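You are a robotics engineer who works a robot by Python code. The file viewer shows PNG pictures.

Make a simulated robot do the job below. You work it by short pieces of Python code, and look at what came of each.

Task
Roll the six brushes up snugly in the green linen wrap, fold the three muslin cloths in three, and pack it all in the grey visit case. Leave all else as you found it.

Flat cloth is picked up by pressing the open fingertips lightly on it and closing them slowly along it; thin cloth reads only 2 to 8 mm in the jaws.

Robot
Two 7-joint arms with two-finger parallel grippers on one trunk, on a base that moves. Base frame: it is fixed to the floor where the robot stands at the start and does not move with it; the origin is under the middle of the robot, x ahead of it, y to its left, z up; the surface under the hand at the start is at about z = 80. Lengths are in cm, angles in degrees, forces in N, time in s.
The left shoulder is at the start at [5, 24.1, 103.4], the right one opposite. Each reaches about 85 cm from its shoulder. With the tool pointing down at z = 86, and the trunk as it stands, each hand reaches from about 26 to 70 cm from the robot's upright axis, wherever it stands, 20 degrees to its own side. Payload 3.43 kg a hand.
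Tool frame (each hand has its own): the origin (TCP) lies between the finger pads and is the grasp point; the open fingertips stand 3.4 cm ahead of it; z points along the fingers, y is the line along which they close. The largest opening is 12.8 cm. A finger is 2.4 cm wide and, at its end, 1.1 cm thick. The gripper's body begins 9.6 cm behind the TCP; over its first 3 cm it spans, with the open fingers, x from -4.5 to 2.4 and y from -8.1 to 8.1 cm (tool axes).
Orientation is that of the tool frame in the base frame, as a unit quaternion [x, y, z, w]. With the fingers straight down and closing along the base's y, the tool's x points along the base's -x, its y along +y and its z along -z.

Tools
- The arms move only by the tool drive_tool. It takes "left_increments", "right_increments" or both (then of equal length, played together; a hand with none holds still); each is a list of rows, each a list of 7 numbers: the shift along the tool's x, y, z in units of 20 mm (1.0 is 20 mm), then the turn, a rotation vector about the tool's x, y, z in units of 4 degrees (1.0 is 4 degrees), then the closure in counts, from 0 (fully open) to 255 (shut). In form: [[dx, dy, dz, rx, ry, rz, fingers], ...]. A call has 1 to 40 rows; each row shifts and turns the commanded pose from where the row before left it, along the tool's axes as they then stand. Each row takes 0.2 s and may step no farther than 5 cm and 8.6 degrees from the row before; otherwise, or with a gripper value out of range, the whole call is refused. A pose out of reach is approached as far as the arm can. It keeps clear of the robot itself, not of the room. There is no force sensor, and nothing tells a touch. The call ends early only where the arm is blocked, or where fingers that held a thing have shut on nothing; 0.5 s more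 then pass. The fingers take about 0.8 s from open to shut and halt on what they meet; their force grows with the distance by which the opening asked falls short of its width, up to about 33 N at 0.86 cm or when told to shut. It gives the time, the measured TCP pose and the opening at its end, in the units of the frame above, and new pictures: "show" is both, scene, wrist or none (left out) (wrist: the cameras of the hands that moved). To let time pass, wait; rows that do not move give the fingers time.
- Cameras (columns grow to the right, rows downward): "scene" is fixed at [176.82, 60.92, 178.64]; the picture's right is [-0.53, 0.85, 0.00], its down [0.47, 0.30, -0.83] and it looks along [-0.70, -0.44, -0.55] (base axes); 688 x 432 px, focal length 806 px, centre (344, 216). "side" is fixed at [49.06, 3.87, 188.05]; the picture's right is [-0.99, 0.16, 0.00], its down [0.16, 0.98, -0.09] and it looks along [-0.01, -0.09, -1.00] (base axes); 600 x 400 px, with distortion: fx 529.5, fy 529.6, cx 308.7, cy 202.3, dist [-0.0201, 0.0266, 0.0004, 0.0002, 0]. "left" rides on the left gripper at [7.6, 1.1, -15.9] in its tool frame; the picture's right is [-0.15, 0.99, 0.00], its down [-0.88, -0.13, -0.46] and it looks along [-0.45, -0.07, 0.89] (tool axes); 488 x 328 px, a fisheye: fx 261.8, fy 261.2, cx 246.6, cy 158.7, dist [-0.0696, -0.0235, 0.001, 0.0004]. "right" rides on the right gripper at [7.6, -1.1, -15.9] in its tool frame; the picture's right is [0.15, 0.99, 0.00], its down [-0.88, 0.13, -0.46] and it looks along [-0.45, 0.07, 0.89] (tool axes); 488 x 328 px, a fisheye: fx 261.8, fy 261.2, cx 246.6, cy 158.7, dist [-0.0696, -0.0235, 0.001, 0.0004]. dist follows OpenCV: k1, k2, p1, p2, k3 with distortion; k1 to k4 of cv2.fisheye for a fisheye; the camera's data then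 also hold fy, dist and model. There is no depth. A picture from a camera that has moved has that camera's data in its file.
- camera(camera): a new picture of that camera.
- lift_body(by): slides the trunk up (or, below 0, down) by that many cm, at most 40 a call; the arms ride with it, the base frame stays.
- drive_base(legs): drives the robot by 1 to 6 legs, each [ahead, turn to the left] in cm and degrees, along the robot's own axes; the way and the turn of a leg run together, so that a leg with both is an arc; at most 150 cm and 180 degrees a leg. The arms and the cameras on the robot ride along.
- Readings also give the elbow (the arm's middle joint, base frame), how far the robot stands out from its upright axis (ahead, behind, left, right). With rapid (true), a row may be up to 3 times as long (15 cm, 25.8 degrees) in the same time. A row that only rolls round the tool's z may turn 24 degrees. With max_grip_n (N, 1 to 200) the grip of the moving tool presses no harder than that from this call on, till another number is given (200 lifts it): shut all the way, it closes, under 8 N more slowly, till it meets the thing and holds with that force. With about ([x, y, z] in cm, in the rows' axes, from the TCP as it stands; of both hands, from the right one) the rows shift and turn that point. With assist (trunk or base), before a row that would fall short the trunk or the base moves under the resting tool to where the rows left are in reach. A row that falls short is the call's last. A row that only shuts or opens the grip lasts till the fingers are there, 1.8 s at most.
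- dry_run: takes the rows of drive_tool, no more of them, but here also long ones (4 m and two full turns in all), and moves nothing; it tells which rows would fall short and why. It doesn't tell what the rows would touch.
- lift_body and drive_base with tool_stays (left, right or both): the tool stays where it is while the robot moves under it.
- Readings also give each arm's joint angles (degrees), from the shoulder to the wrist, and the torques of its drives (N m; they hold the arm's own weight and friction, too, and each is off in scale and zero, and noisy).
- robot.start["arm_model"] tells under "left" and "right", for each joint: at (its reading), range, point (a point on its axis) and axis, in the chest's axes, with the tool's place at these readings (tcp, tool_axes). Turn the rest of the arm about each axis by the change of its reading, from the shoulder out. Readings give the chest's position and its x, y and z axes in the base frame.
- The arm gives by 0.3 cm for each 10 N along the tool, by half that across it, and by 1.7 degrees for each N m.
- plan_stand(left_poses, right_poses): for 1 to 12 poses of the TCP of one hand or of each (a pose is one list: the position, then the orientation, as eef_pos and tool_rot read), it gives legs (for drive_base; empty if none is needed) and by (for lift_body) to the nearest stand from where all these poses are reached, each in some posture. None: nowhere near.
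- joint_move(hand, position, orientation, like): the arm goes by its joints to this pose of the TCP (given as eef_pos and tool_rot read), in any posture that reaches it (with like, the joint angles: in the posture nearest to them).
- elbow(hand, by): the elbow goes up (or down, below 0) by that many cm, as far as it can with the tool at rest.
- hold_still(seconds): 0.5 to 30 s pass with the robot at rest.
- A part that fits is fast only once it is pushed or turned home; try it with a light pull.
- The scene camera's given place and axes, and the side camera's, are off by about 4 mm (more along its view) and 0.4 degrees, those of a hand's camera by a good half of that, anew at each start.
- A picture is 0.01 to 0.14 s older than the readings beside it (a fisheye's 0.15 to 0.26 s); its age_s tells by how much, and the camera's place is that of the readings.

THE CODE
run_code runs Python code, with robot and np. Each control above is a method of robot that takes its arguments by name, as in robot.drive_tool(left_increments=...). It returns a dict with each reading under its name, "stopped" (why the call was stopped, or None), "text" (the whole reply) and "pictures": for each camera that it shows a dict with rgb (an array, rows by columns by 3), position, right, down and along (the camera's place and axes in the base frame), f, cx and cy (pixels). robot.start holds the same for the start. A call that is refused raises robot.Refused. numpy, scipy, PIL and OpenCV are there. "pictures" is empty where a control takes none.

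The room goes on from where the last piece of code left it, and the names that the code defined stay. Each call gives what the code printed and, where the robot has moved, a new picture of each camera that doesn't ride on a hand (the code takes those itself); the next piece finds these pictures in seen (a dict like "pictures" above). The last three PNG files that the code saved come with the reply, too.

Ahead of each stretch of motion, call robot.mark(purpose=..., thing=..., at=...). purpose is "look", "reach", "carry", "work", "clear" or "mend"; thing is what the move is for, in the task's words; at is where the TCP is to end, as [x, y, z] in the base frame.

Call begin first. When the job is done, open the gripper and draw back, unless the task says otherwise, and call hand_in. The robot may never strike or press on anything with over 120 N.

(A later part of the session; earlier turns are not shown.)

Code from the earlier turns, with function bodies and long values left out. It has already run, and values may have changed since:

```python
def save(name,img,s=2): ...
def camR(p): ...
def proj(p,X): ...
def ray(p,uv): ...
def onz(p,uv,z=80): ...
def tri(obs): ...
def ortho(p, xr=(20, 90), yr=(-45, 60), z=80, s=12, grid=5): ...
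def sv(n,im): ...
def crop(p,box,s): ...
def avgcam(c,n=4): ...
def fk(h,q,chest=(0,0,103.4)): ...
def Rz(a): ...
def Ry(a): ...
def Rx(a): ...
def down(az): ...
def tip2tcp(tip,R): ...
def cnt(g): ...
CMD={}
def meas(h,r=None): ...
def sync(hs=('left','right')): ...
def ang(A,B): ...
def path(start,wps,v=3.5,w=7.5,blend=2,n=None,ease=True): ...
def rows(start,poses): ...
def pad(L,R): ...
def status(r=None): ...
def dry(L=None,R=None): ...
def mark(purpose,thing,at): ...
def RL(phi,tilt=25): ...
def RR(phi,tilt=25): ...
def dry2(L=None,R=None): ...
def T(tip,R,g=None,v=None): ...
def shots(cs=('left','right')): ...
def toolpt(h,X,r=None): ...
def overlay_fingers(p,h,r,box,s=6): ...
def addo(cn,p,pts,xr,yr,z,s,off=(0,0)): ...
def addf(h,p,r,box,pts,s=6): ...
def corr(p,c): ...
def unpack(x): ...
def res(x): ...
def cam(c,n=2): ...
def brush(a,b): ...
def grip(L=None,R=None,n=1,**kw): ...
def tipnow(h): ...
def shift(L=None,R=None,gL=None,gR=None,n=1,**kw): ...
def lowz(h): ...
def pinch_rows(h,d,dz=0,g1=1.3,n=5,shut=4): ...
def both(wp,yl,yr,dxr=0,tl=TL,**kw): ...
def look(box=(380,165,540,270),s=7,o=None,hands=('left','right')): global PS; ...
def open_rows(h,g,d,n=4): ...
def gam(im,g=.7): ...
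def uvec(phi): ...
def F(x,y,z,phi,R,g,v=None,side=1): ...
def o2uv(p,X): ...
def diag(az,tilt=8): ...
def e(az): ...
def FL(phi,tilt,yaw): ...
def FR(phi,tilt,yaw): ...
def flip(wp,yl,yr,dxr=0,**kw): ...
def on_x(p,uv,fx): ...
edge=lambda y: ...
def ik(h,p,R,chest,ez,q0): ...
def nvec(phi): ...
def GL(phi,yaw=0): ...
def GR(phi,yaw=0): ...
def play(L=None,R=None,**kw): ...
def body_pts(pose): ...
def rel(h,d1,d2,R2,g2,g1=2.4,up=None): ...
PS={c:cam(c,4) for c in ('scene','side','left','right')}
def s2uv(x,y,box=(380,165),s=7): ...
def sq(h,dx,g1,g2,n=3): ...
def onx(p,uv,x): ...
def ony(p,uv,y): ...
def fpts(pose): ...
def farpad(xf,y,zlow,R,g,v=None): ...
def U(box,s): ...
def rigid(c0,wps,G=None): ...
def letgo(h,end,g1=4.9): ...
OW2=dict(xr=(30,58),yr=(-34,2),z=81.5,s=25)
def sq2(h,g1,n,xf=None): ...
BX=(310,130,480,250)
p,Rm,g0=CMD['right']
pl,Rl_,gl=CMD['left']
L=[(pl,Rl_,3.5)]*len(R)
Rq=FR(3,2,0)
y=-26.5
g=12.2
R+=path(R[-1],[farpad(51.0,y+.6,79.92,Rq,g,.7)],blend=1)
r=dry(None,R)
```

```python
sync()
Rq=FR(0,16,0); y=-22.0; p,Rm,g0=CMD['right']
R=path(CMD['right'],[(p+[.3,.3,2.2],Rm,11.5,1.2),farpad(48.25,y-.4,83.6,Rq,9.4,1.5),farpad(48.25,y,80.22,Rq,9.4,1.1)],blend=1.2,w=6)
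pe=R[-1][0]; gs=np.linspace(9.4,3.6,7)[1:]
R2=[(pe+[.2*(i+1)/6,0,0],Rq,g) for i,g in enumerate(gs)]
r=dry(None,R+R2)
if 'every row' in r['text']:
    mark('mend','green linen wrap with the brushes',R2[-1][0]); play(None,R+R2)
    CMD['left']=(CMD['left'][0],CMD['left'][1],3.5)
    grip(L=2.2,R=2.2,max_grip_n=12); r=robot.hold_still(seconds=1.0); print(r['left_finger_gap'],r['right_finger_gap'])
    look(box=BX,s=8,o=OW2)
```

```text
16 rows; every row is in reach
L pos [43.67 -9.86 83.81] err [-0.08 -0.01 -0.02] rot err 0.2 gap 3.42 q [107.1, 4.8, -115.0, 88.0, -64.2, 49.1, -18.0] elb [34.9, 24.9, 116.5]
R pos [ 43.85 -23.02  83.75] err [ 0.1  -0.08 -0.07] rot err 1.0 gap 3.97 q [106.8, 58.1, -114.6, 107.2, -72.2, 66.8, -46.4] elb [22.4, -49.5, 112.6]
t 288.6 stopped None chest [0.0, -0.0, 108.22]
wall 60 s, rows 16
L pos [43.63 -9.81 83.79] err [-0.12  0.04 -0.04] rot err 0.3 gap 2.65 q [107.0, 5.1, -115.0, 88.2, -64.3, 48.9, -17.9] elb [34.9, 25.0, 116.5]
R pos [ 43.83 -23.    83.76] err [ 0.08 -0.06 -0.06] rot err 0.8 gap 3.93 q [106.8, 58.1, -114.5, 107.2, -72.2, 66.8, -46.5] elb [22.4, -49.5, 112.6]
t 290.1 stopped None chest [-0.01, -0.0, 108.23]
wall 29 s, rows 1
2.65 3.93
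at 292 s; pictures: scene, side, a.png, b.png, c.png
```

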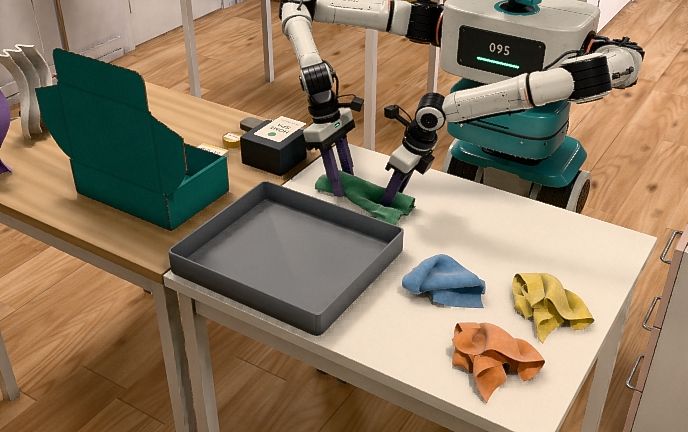

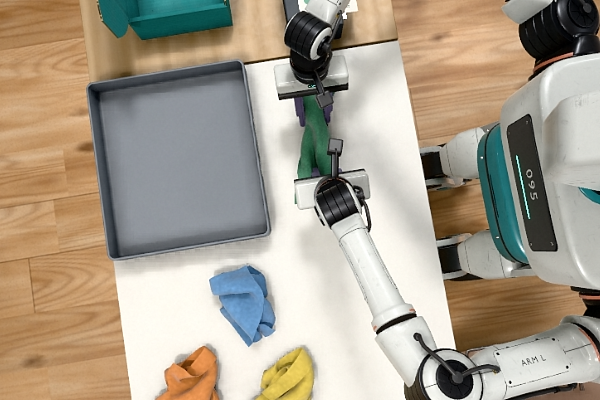

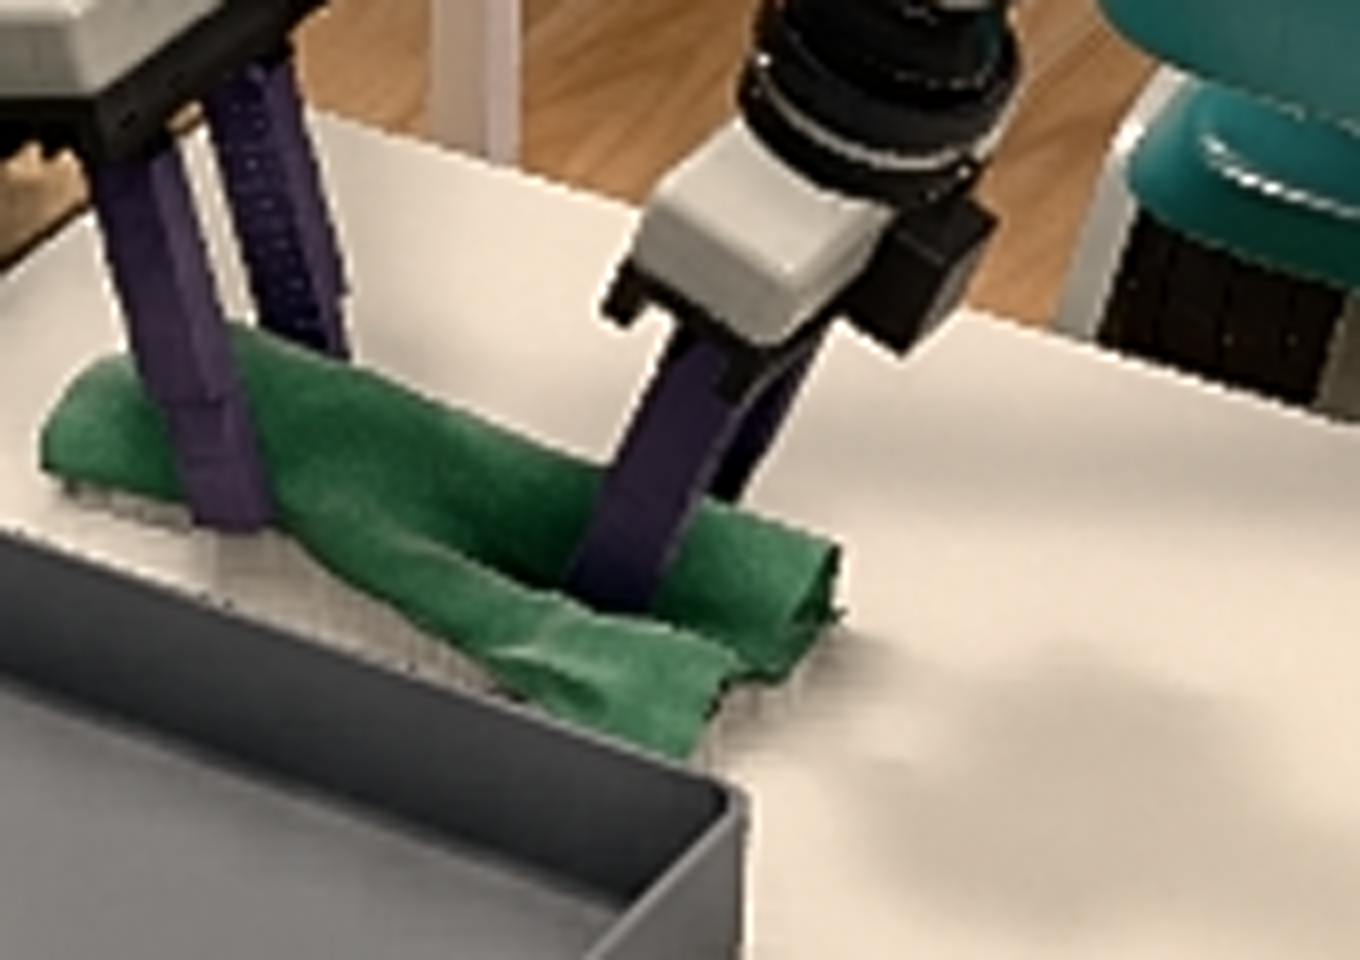

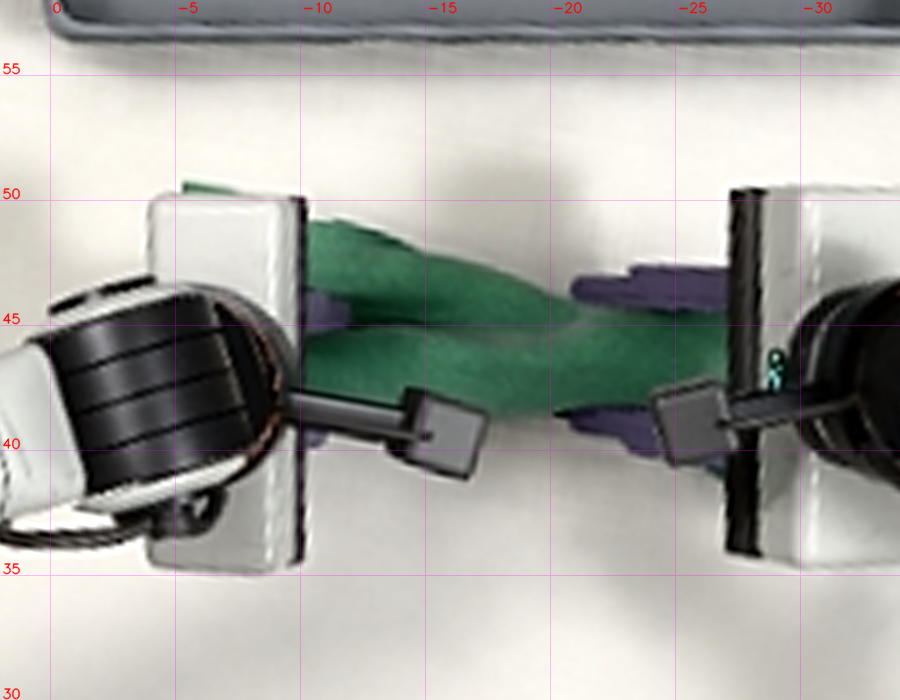

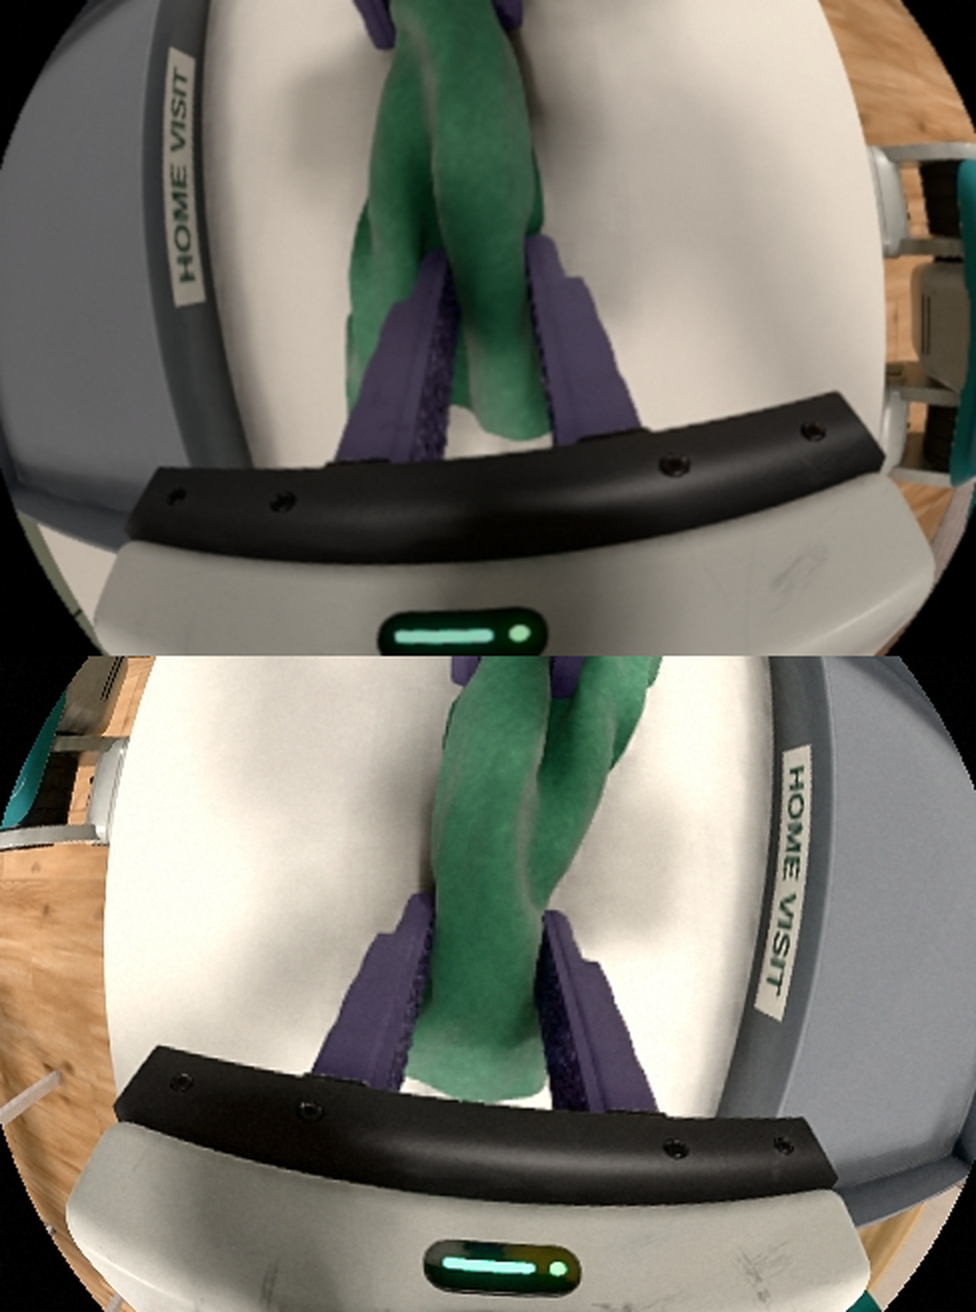

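```python
sc=cam('scene',6); lc=cam('left',4); rc=cam('right',4)
sv('a.png',gam(crop(sc,(312,165,422,230),13),.6))
sv('b.png',np.hstack([gam(crop(lc,(160,0,290,225),5),.55),gam(crop(rc,(200,0,340,225),5),.55)]))
sv('c.png',gam(ortho(cam('side',6),xr=(37,54),yr=(-30,-3),z=81.5,s=45,grid=0),.6))
```

```text
at 298 s; pictures: a.png, b.png, c.png
```

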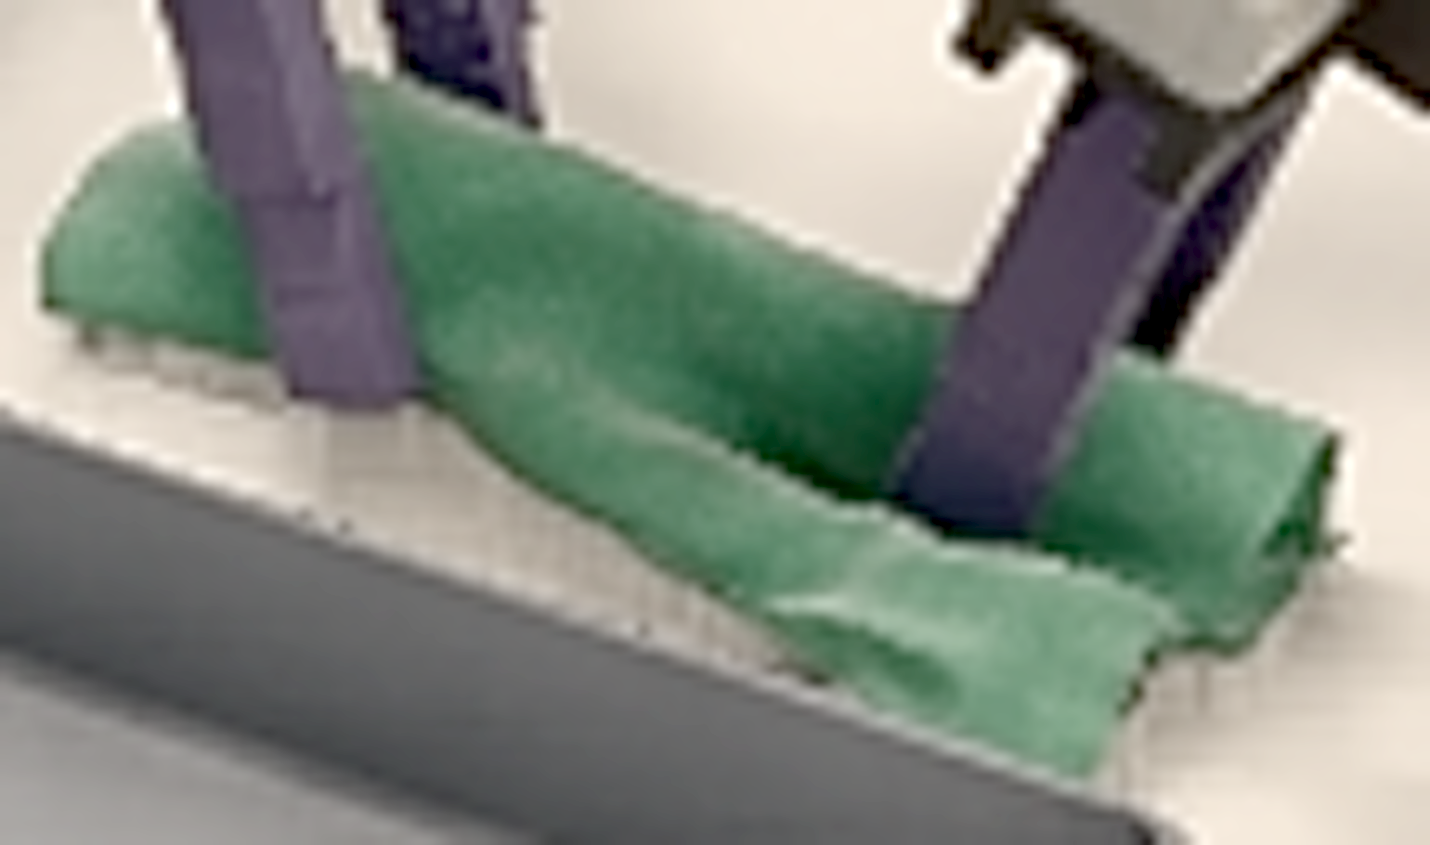

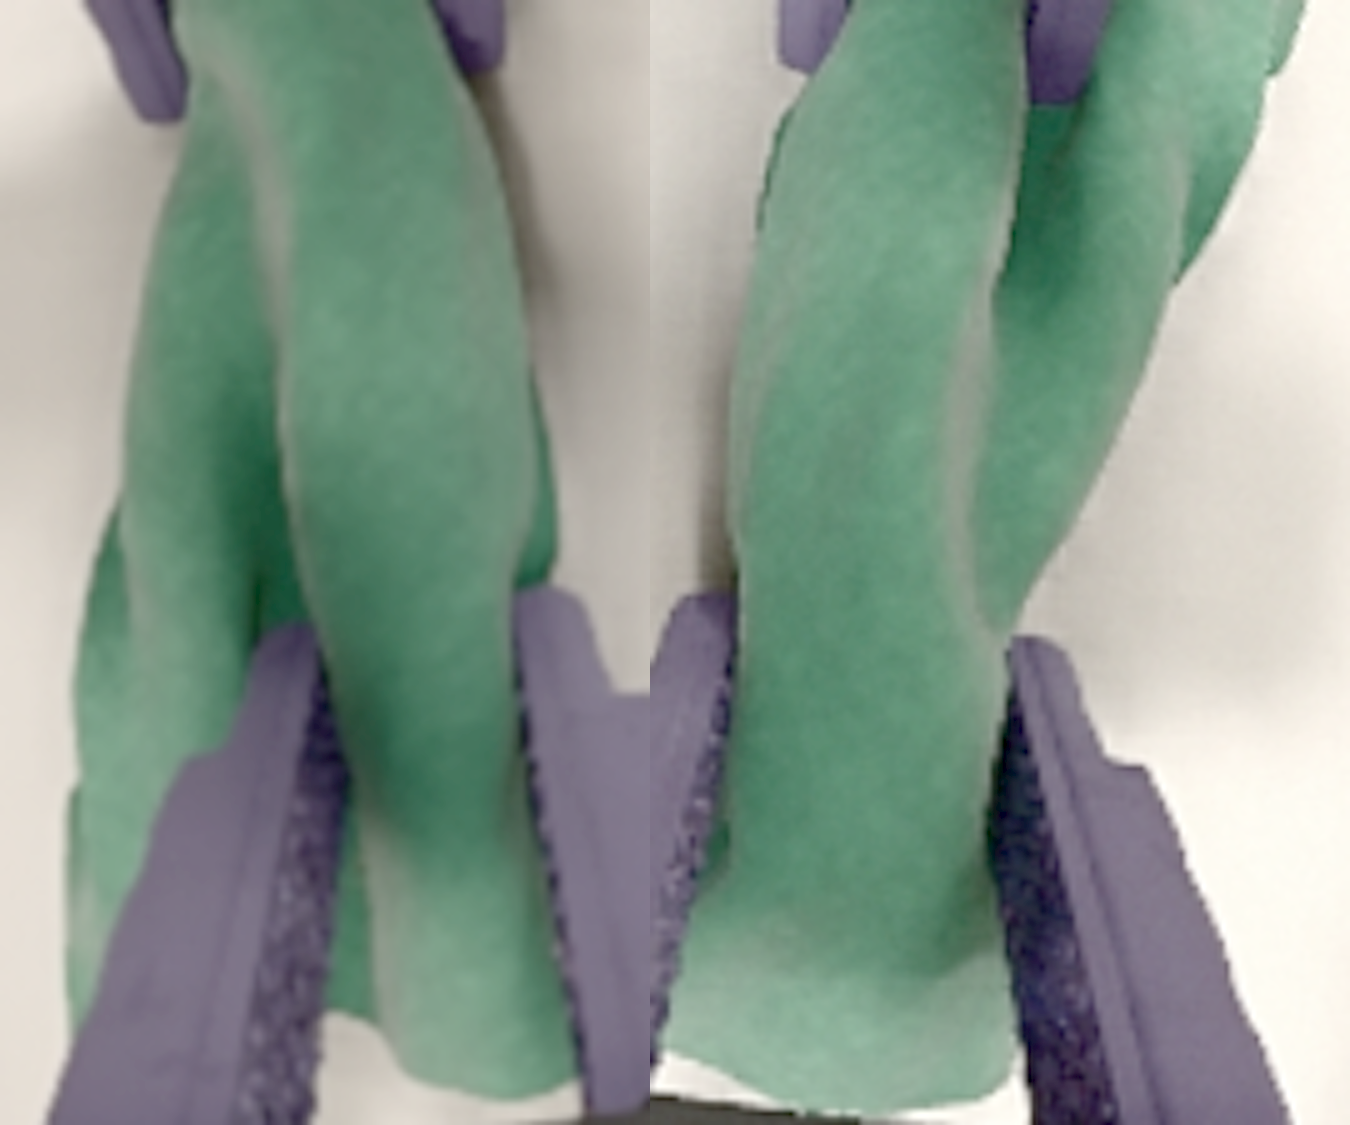

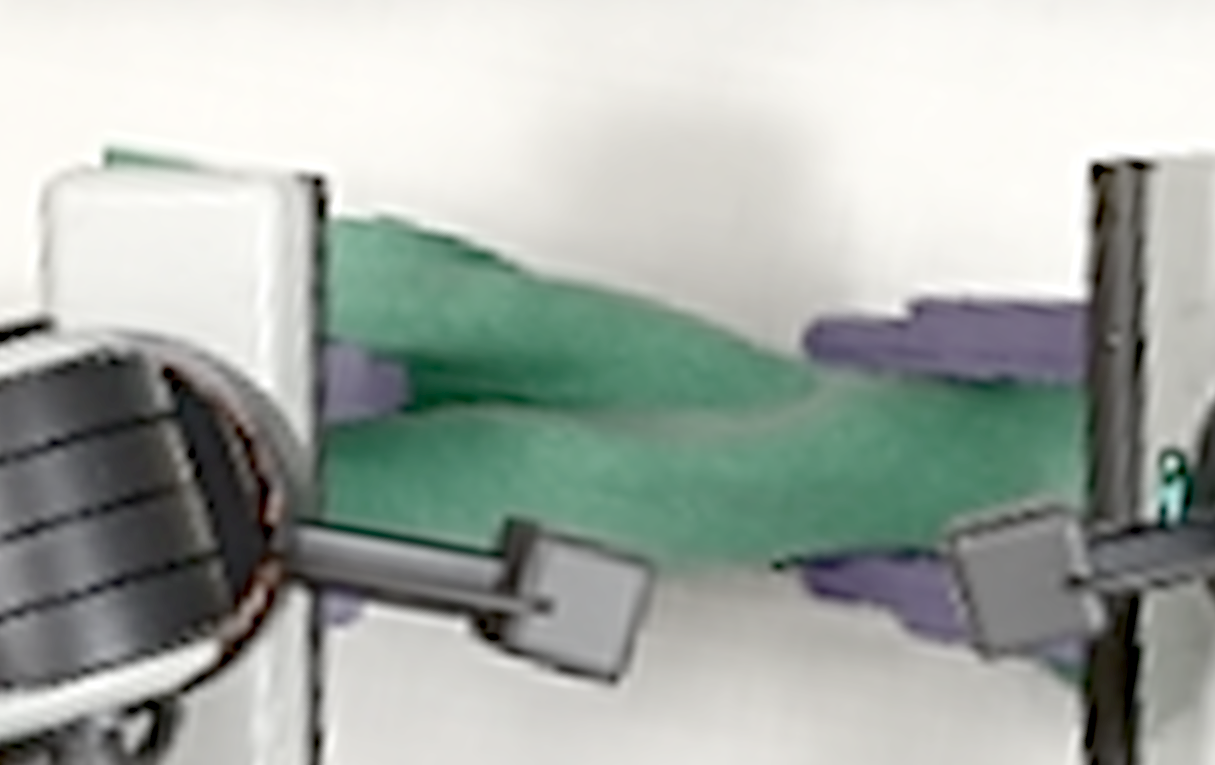

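```python
pl,Rl_,_=CMD['left']; pr,Rr_,_=CMD['right']; d=np.array([-.5,17.0,0])
L=path(CMD['left'],[(pl+d+[0,0,.15],Rl_,2.2)],v=1.8); R=path(CMD['right'],[(pr+d+[.5,0,.15],Rr_,2.2)],v=1.8,n=len(L))
pl,pr=L[-1][0],R[-1][0]
aL=[(pl,Rl_,3.4),(pl+[-.2,0,.1],Rl_,4.2)]; aR=[(pr,Rr_,4.6),(pr,Rr_,5.4)]
L2=aL+path(aL[-1],[(pl+[-.4,1.3,3.8],Rl_,4.6,1.2),T((45,17,87.5),FL(0,22,20),4.0)],v=2.2)
R2=aR+path(aR[-1],[(pr+[0,-1.1,3.8],Rr_,5.6,1.2),T((43,-17,87),FR(0,38,0),4.5)],v=2.2,n=len(L2)-2)
r=dry(L+L2,R+R2)
OW=dict(xr=(24,56),yr=(-17,17),z=81.5,s=25); BX=(355,150,525,270)
if 'every row' in r['text']:
    mark('mend','green linen wrap with the brushes',L[-1][0]); play(L,R)
    mark('clear','green linen wrap with the brushes',L2[-1][0]); play(L2,R2,max_grip_n=200); look(box=BX,s=8,o=OW)
```

```text
24 rows; every row is in reach
L pos [43.22  7.19 83.94] err [-0.03  0.04 -0.04] rot err 0.3 gap 2.65 q [111.3, 34.0, -120.6, 107.3, -66.9, 50.1, -29.6] elb [30.2, 40.0, 117.0]
R pos [43.7  -5.97 83.89] err [-0.05 -0.03 -0.08] rot err 0.8 gap 3.89 q [104.9, 31.4, -111.5, 104.0, -73.4, 59.5, -23.6] elb [31.7, -38.7, 114.6]
t 303.6 stopped None chest [0.0, 0.01, 108.24]
wall 54 s, rows 12
L pos [45.01 18.26 90.68] err [ 0.01 -0.01  0.03] rot err 0.2 gap 4.18 q [119.7, 51.6, -120.7, 104.8, -57.5, 64.0, -28.6] elb [23.4, 47.3, 117.6]
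R pos [ 43.   -19.11  89.59] err [-0.   -0.02 -0.09] rot err 0.5 gap 4.6 q [99.5, 66.2, -101.8, 107.3, -55.2, 63.1, -58.3] elb [19.2, -51.7, 110.2]
t 311.3 stopped None chest [0.01, -0.02, 108.28]
wall 67 s, rows 12
at 311 s; pictures: scene, side, a.png, b.png, c.png
```

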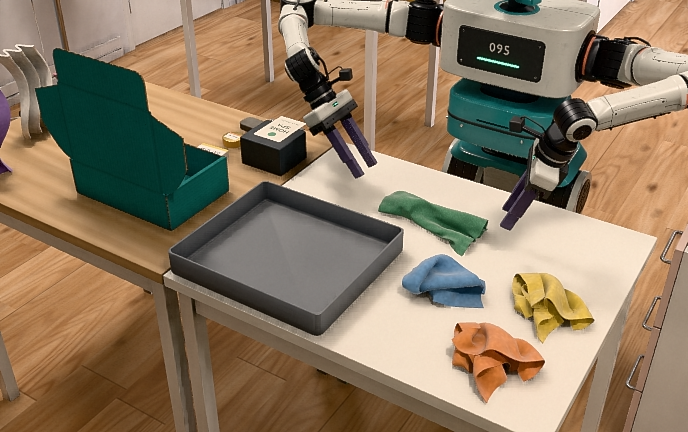

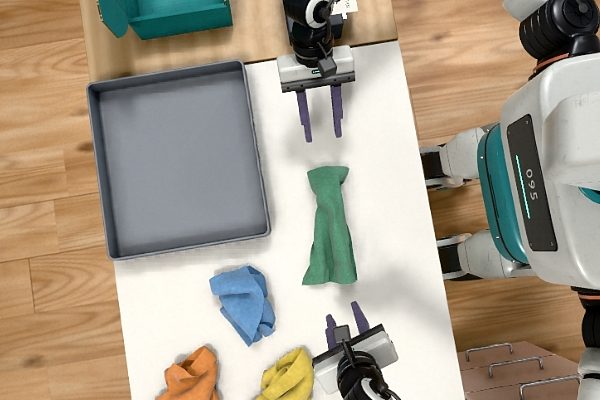

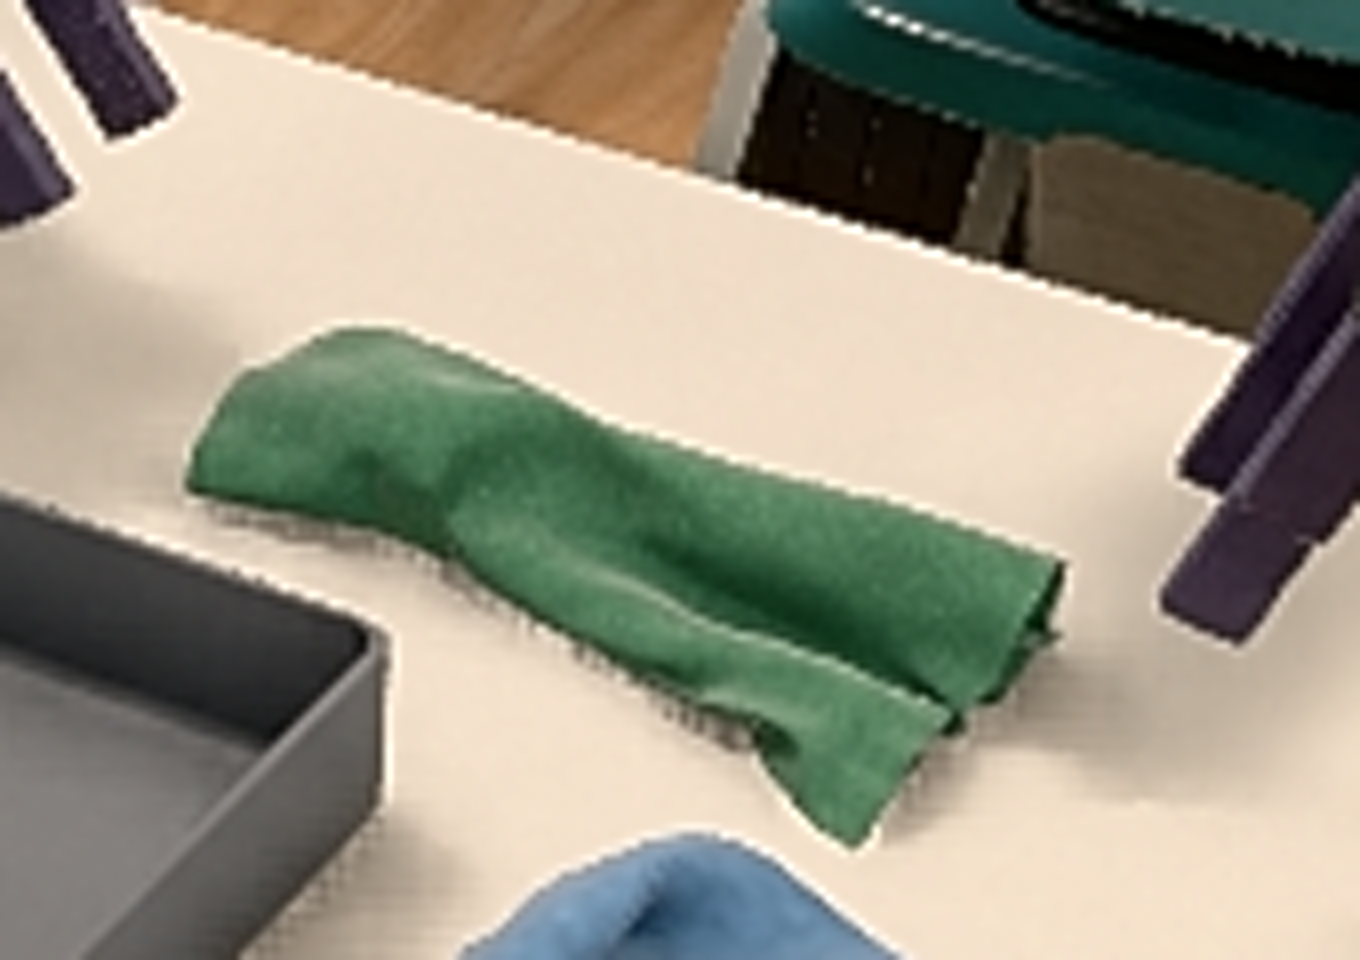

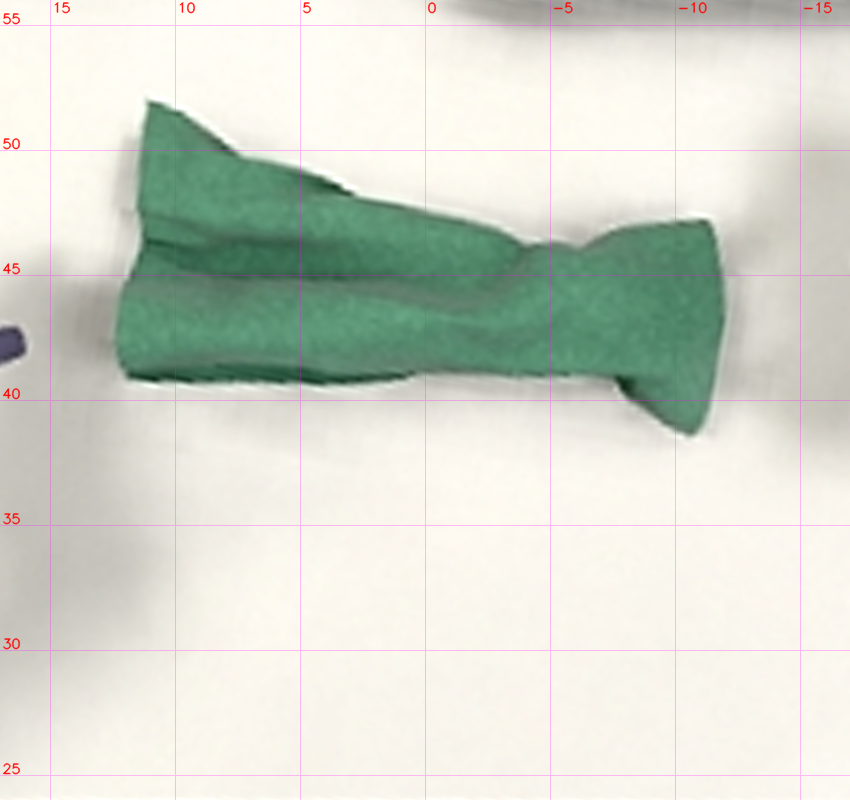

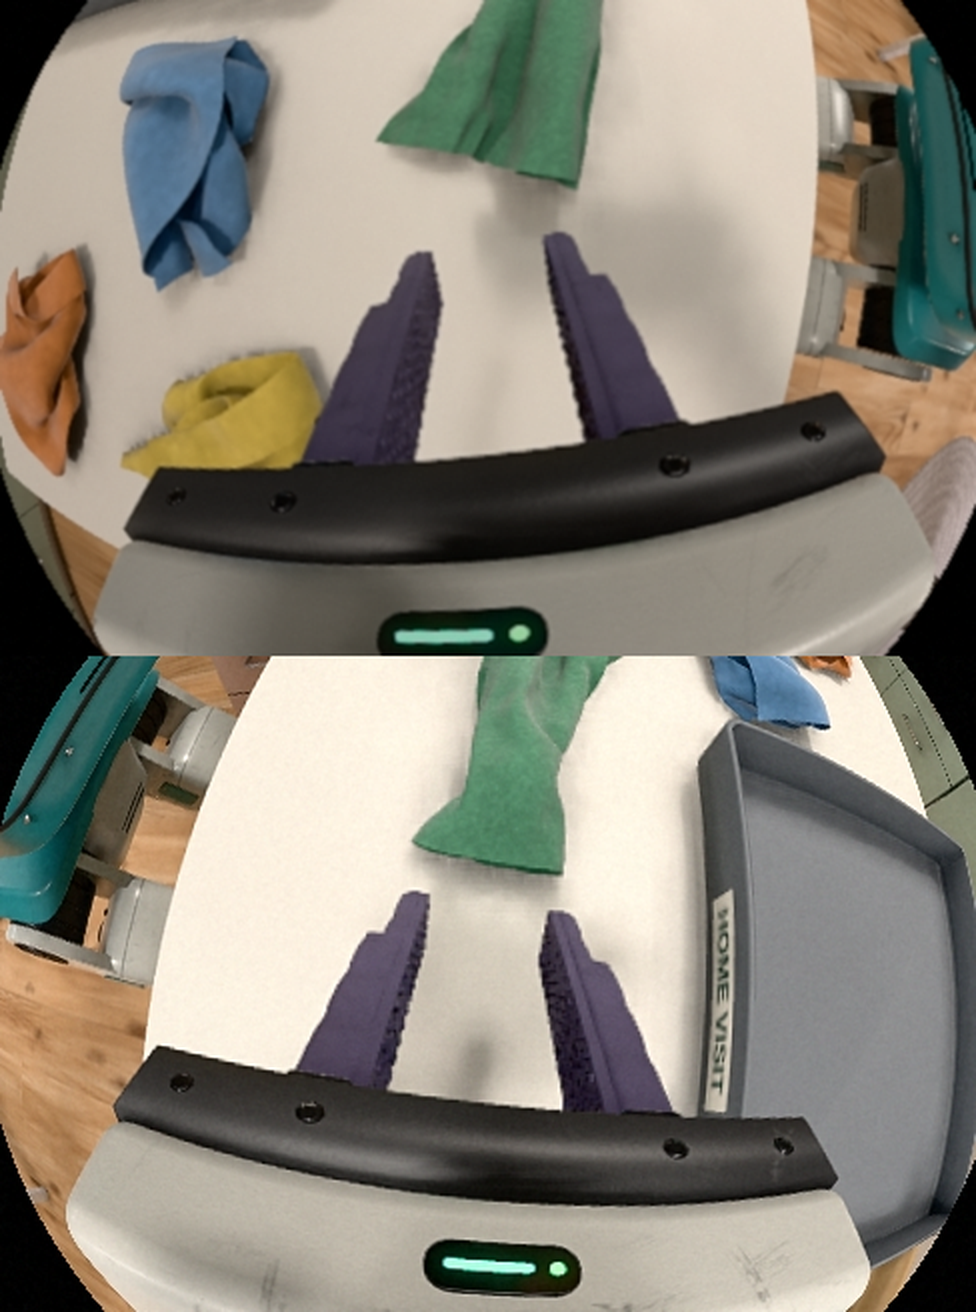

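```python
status()
look()
```

```text
L pos [45.01 18.26 90.68] err [ 0.01 -0.01  0.03] rot err 0.2 gap 4.18 q [119.7, 51.6, -120.7, 104.8, -57.5, 64.0, -28.6] elb [23.4, 47.3, 117.6]
R pos [ 43.   -19.11  89.59] err [-0.   -0.02 -0.09] rot err 0.5 gap 4.6 q [99.5, 66.2, -101.8, 107.3, -55.2, 63.1, -58.3] elb [19.2, -51.7, 110.2]
t 311.3 stopped None chest [0.01, -0.02, 108.28]
at 311 s; pictures: a.png, c.png
```

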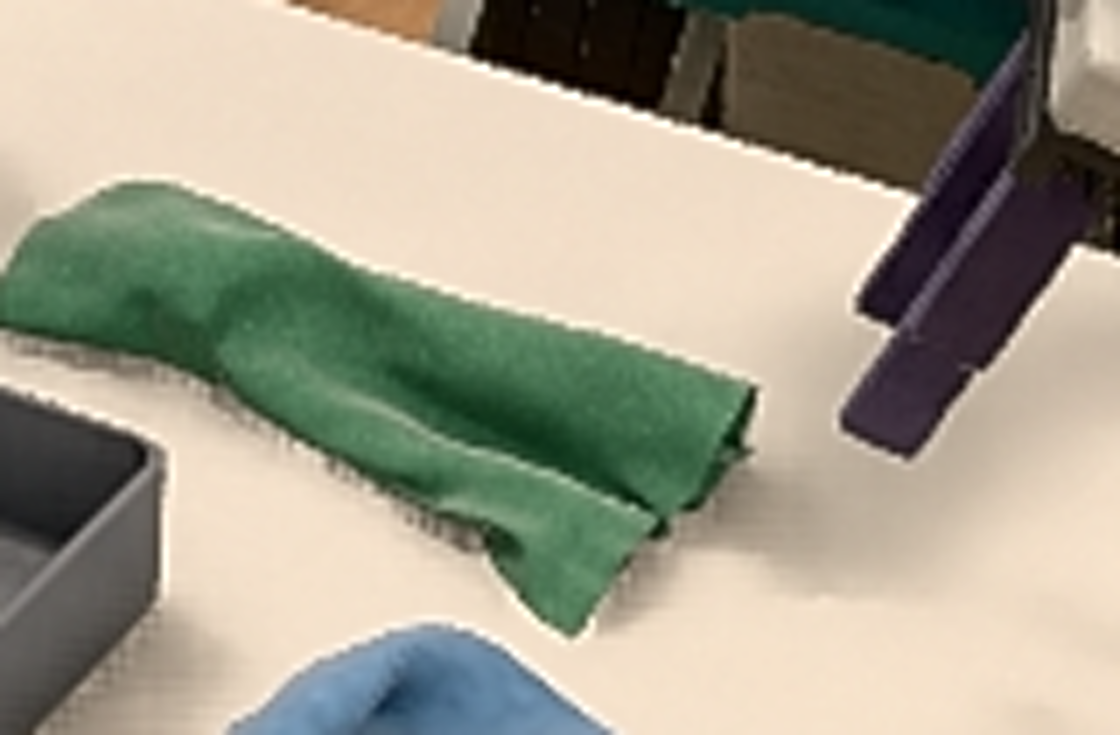

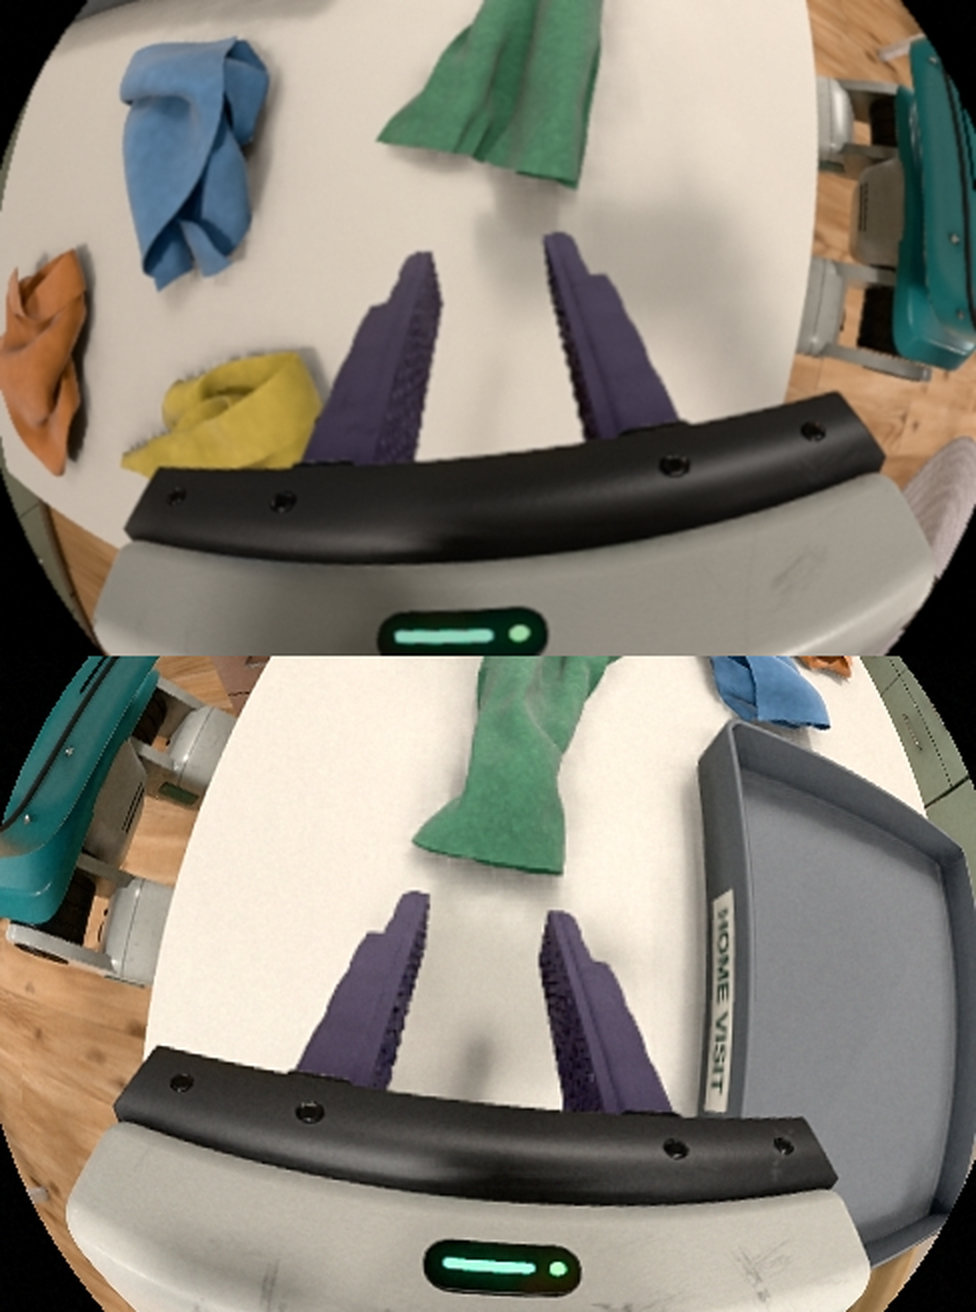

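```python
sv('a.png',ortho(PS['side'],xr=(24,60),yr=(-20,20),z=81.5,s=24))
save('b.png',PS['scene']['rgb'],2)
save('c.png',PS['side']['rgb'],2)
```

```text
at 311 s; pictures: a.png, b.png, c.png
```

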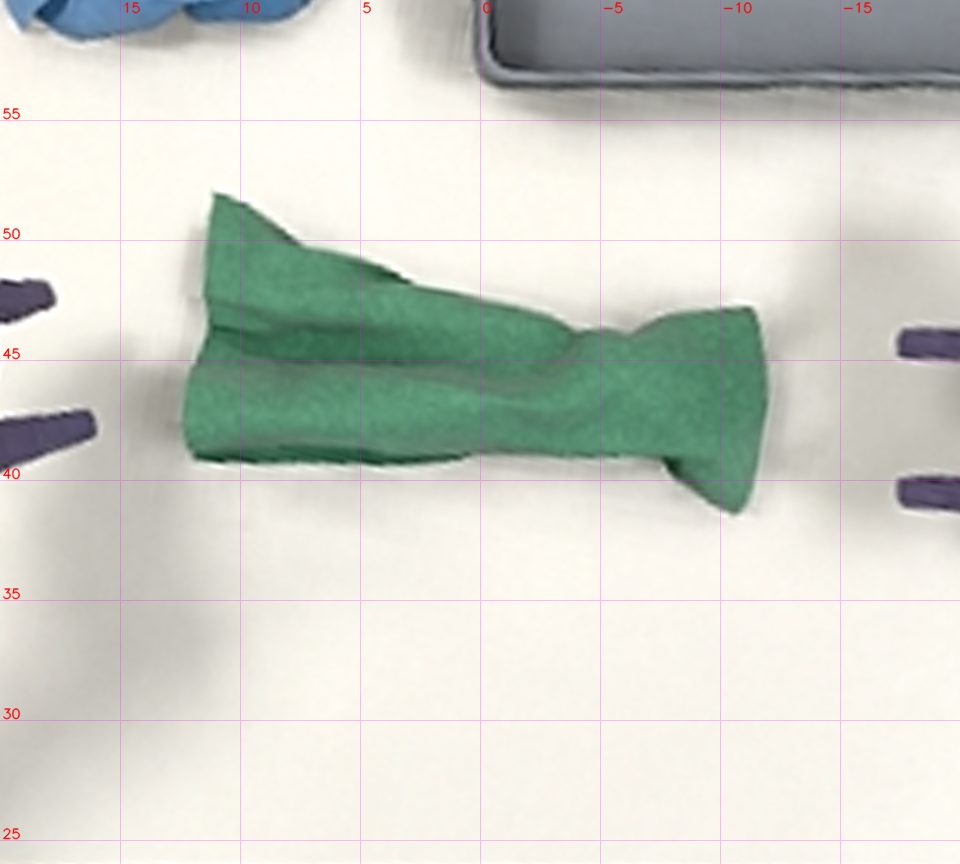

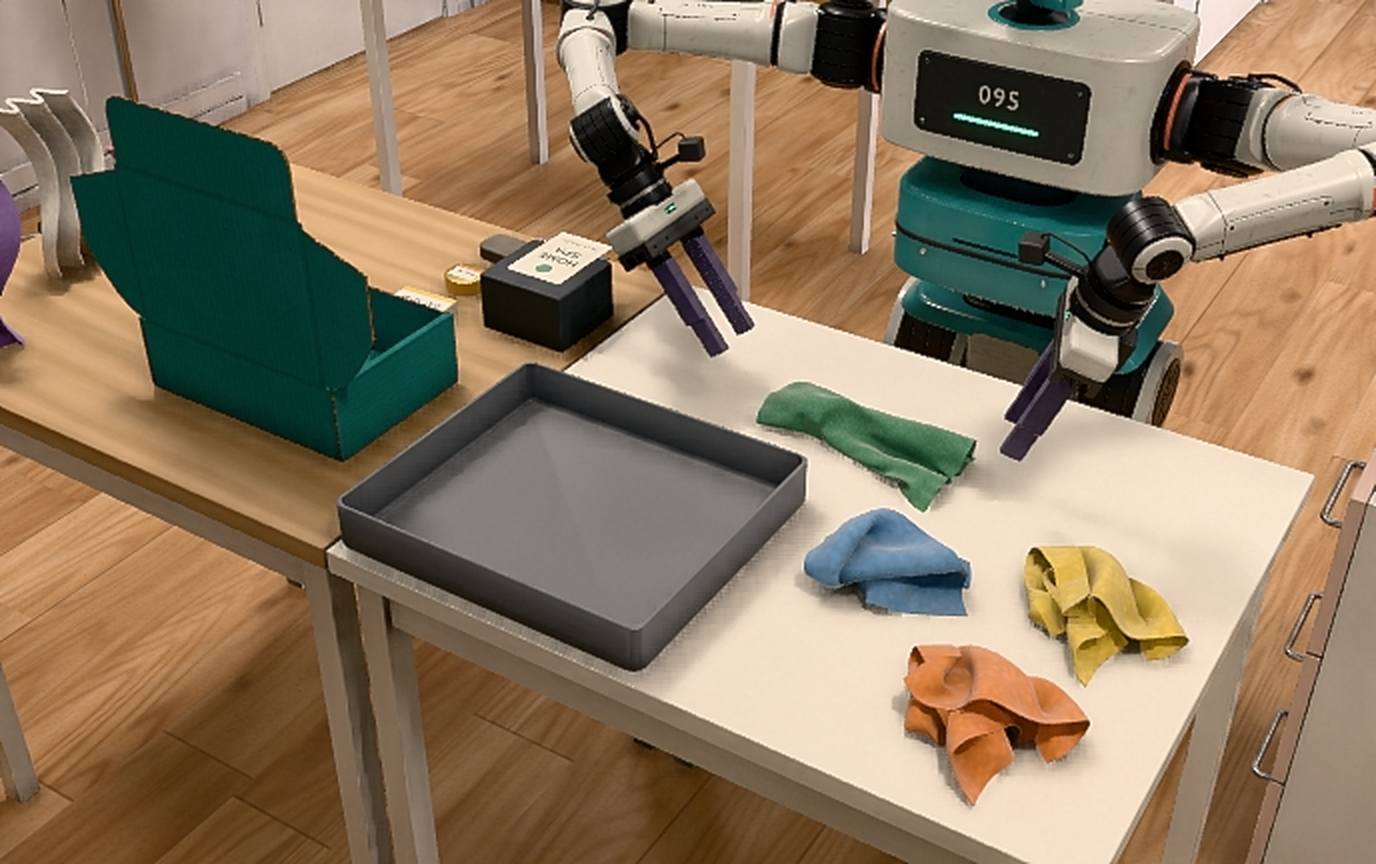

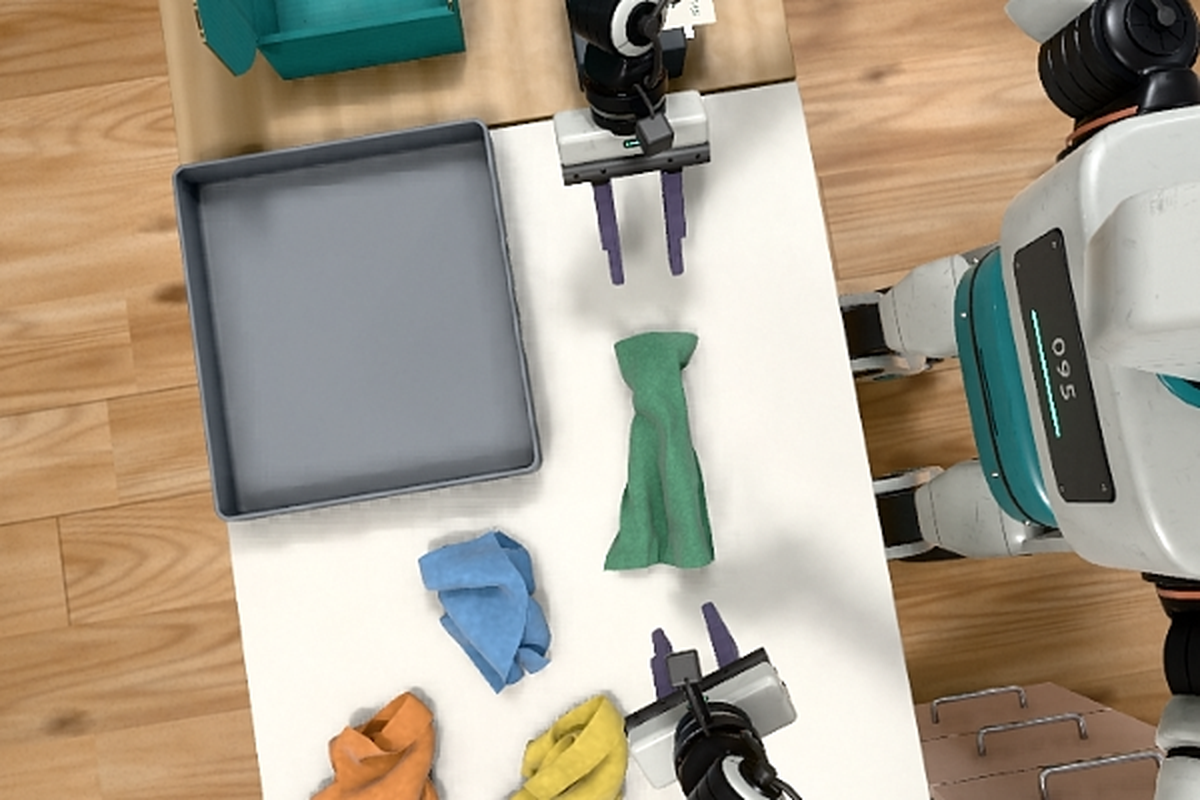

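```python
am=robot.start['arm_model']
for h in('left','right'):
    print(h,[ (j['range']) for j in am[h]['joints']] if 'joints' in am[h] else am[h])
sv('a.png',crop(PS['left'],(170,0,330,110),7))
sv('b.png',crop(PS['right'],(190,0,330,125),7))
sv('c.png',crop(PS['scene'],(370,180,500,262),9))
```

```text
left {'at': [130.66, 31.38, -107.48, 85.35, -56.47, 98.08, -128.97], 'range': [[-66.0, 170.0], [-23.0, 147.0], [-147.0, 147.0], [2.0, 144.0], [-164.0, 164.0], [-115.0, 115.0], [-172.0, 172.0]], 'point': [[5.0, 17.68, 0.0], [5.0, 24.12, 0.0], [11.02, 28.96, 5.17], [26.22, 38.63, 17.44], [33.4, 32.41, 19.88], [46.11, 16.72, 22.75], [46.11, 16.72, 17.25]], 'axis': [[0.0, -1.0, 0.0], [-0.6516, 0.0, 0.7586], [-0.6476, -0.5207, -0.5563], [0.5029, 0.2564, -0.8255], [-0.6231, 0.7694, -0.1406], [0.7771, 0.6294, -0.0002], [0.0001, 0.0002, 1.0]], 'slides': [False, False, False, False, False, False, False], 'tcp': [46.11, 16.71, -0.85], 'tool_axes': [[-1.0, -0.0006, 0.0001], [-0.0006, 1.0, -0.0002], [-0.0001, -0.0002, -1.0]]}
right {'at': [140.8, 42.71, -122.38, 85.6, -55.6, 98.65, -145.16], 'range': [[-66.0, 170.0], [-23.0, 147.0], [-147.0, 147.0], [2.0, 144.0], [-164.0, 164.0], [-115.0, 115.0], [-172.0, 172.0]], 'point': [[5.0, -17.67, 0.0], [5.0, -24.11, 0.0], [9.32, -30.42, 5.3], [20.95, -43.9, 17.86], [29.54, -39.91, 20.41], [46.07, -28.35, 23.45], [46.07, -28.36, 17.95]], 'axis': [[0.0, -1.0, 0.0], [0.775, 0.0, -0.632], [0.4643, -0.6783, 0.5694], [-0.4248, 0.3935, 0.8153], [0.8104, 0.5666, 0.1488], [-0.5728, 0.8197, -0.0012], [-0.0007, -0.0019, -1.0]], 'slides': [False, False, False, False, False, False, False], 'tcp': [46.05, -28.4, -0.15], 'tool_axes': [[-1.0, -0.0019, 0.0007], [-0.0019, 1.0, -0.0019], [-0.0007, -0.0019, -1.0]]}
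at 311 s; pictures: a.png, b.png, c.png
```

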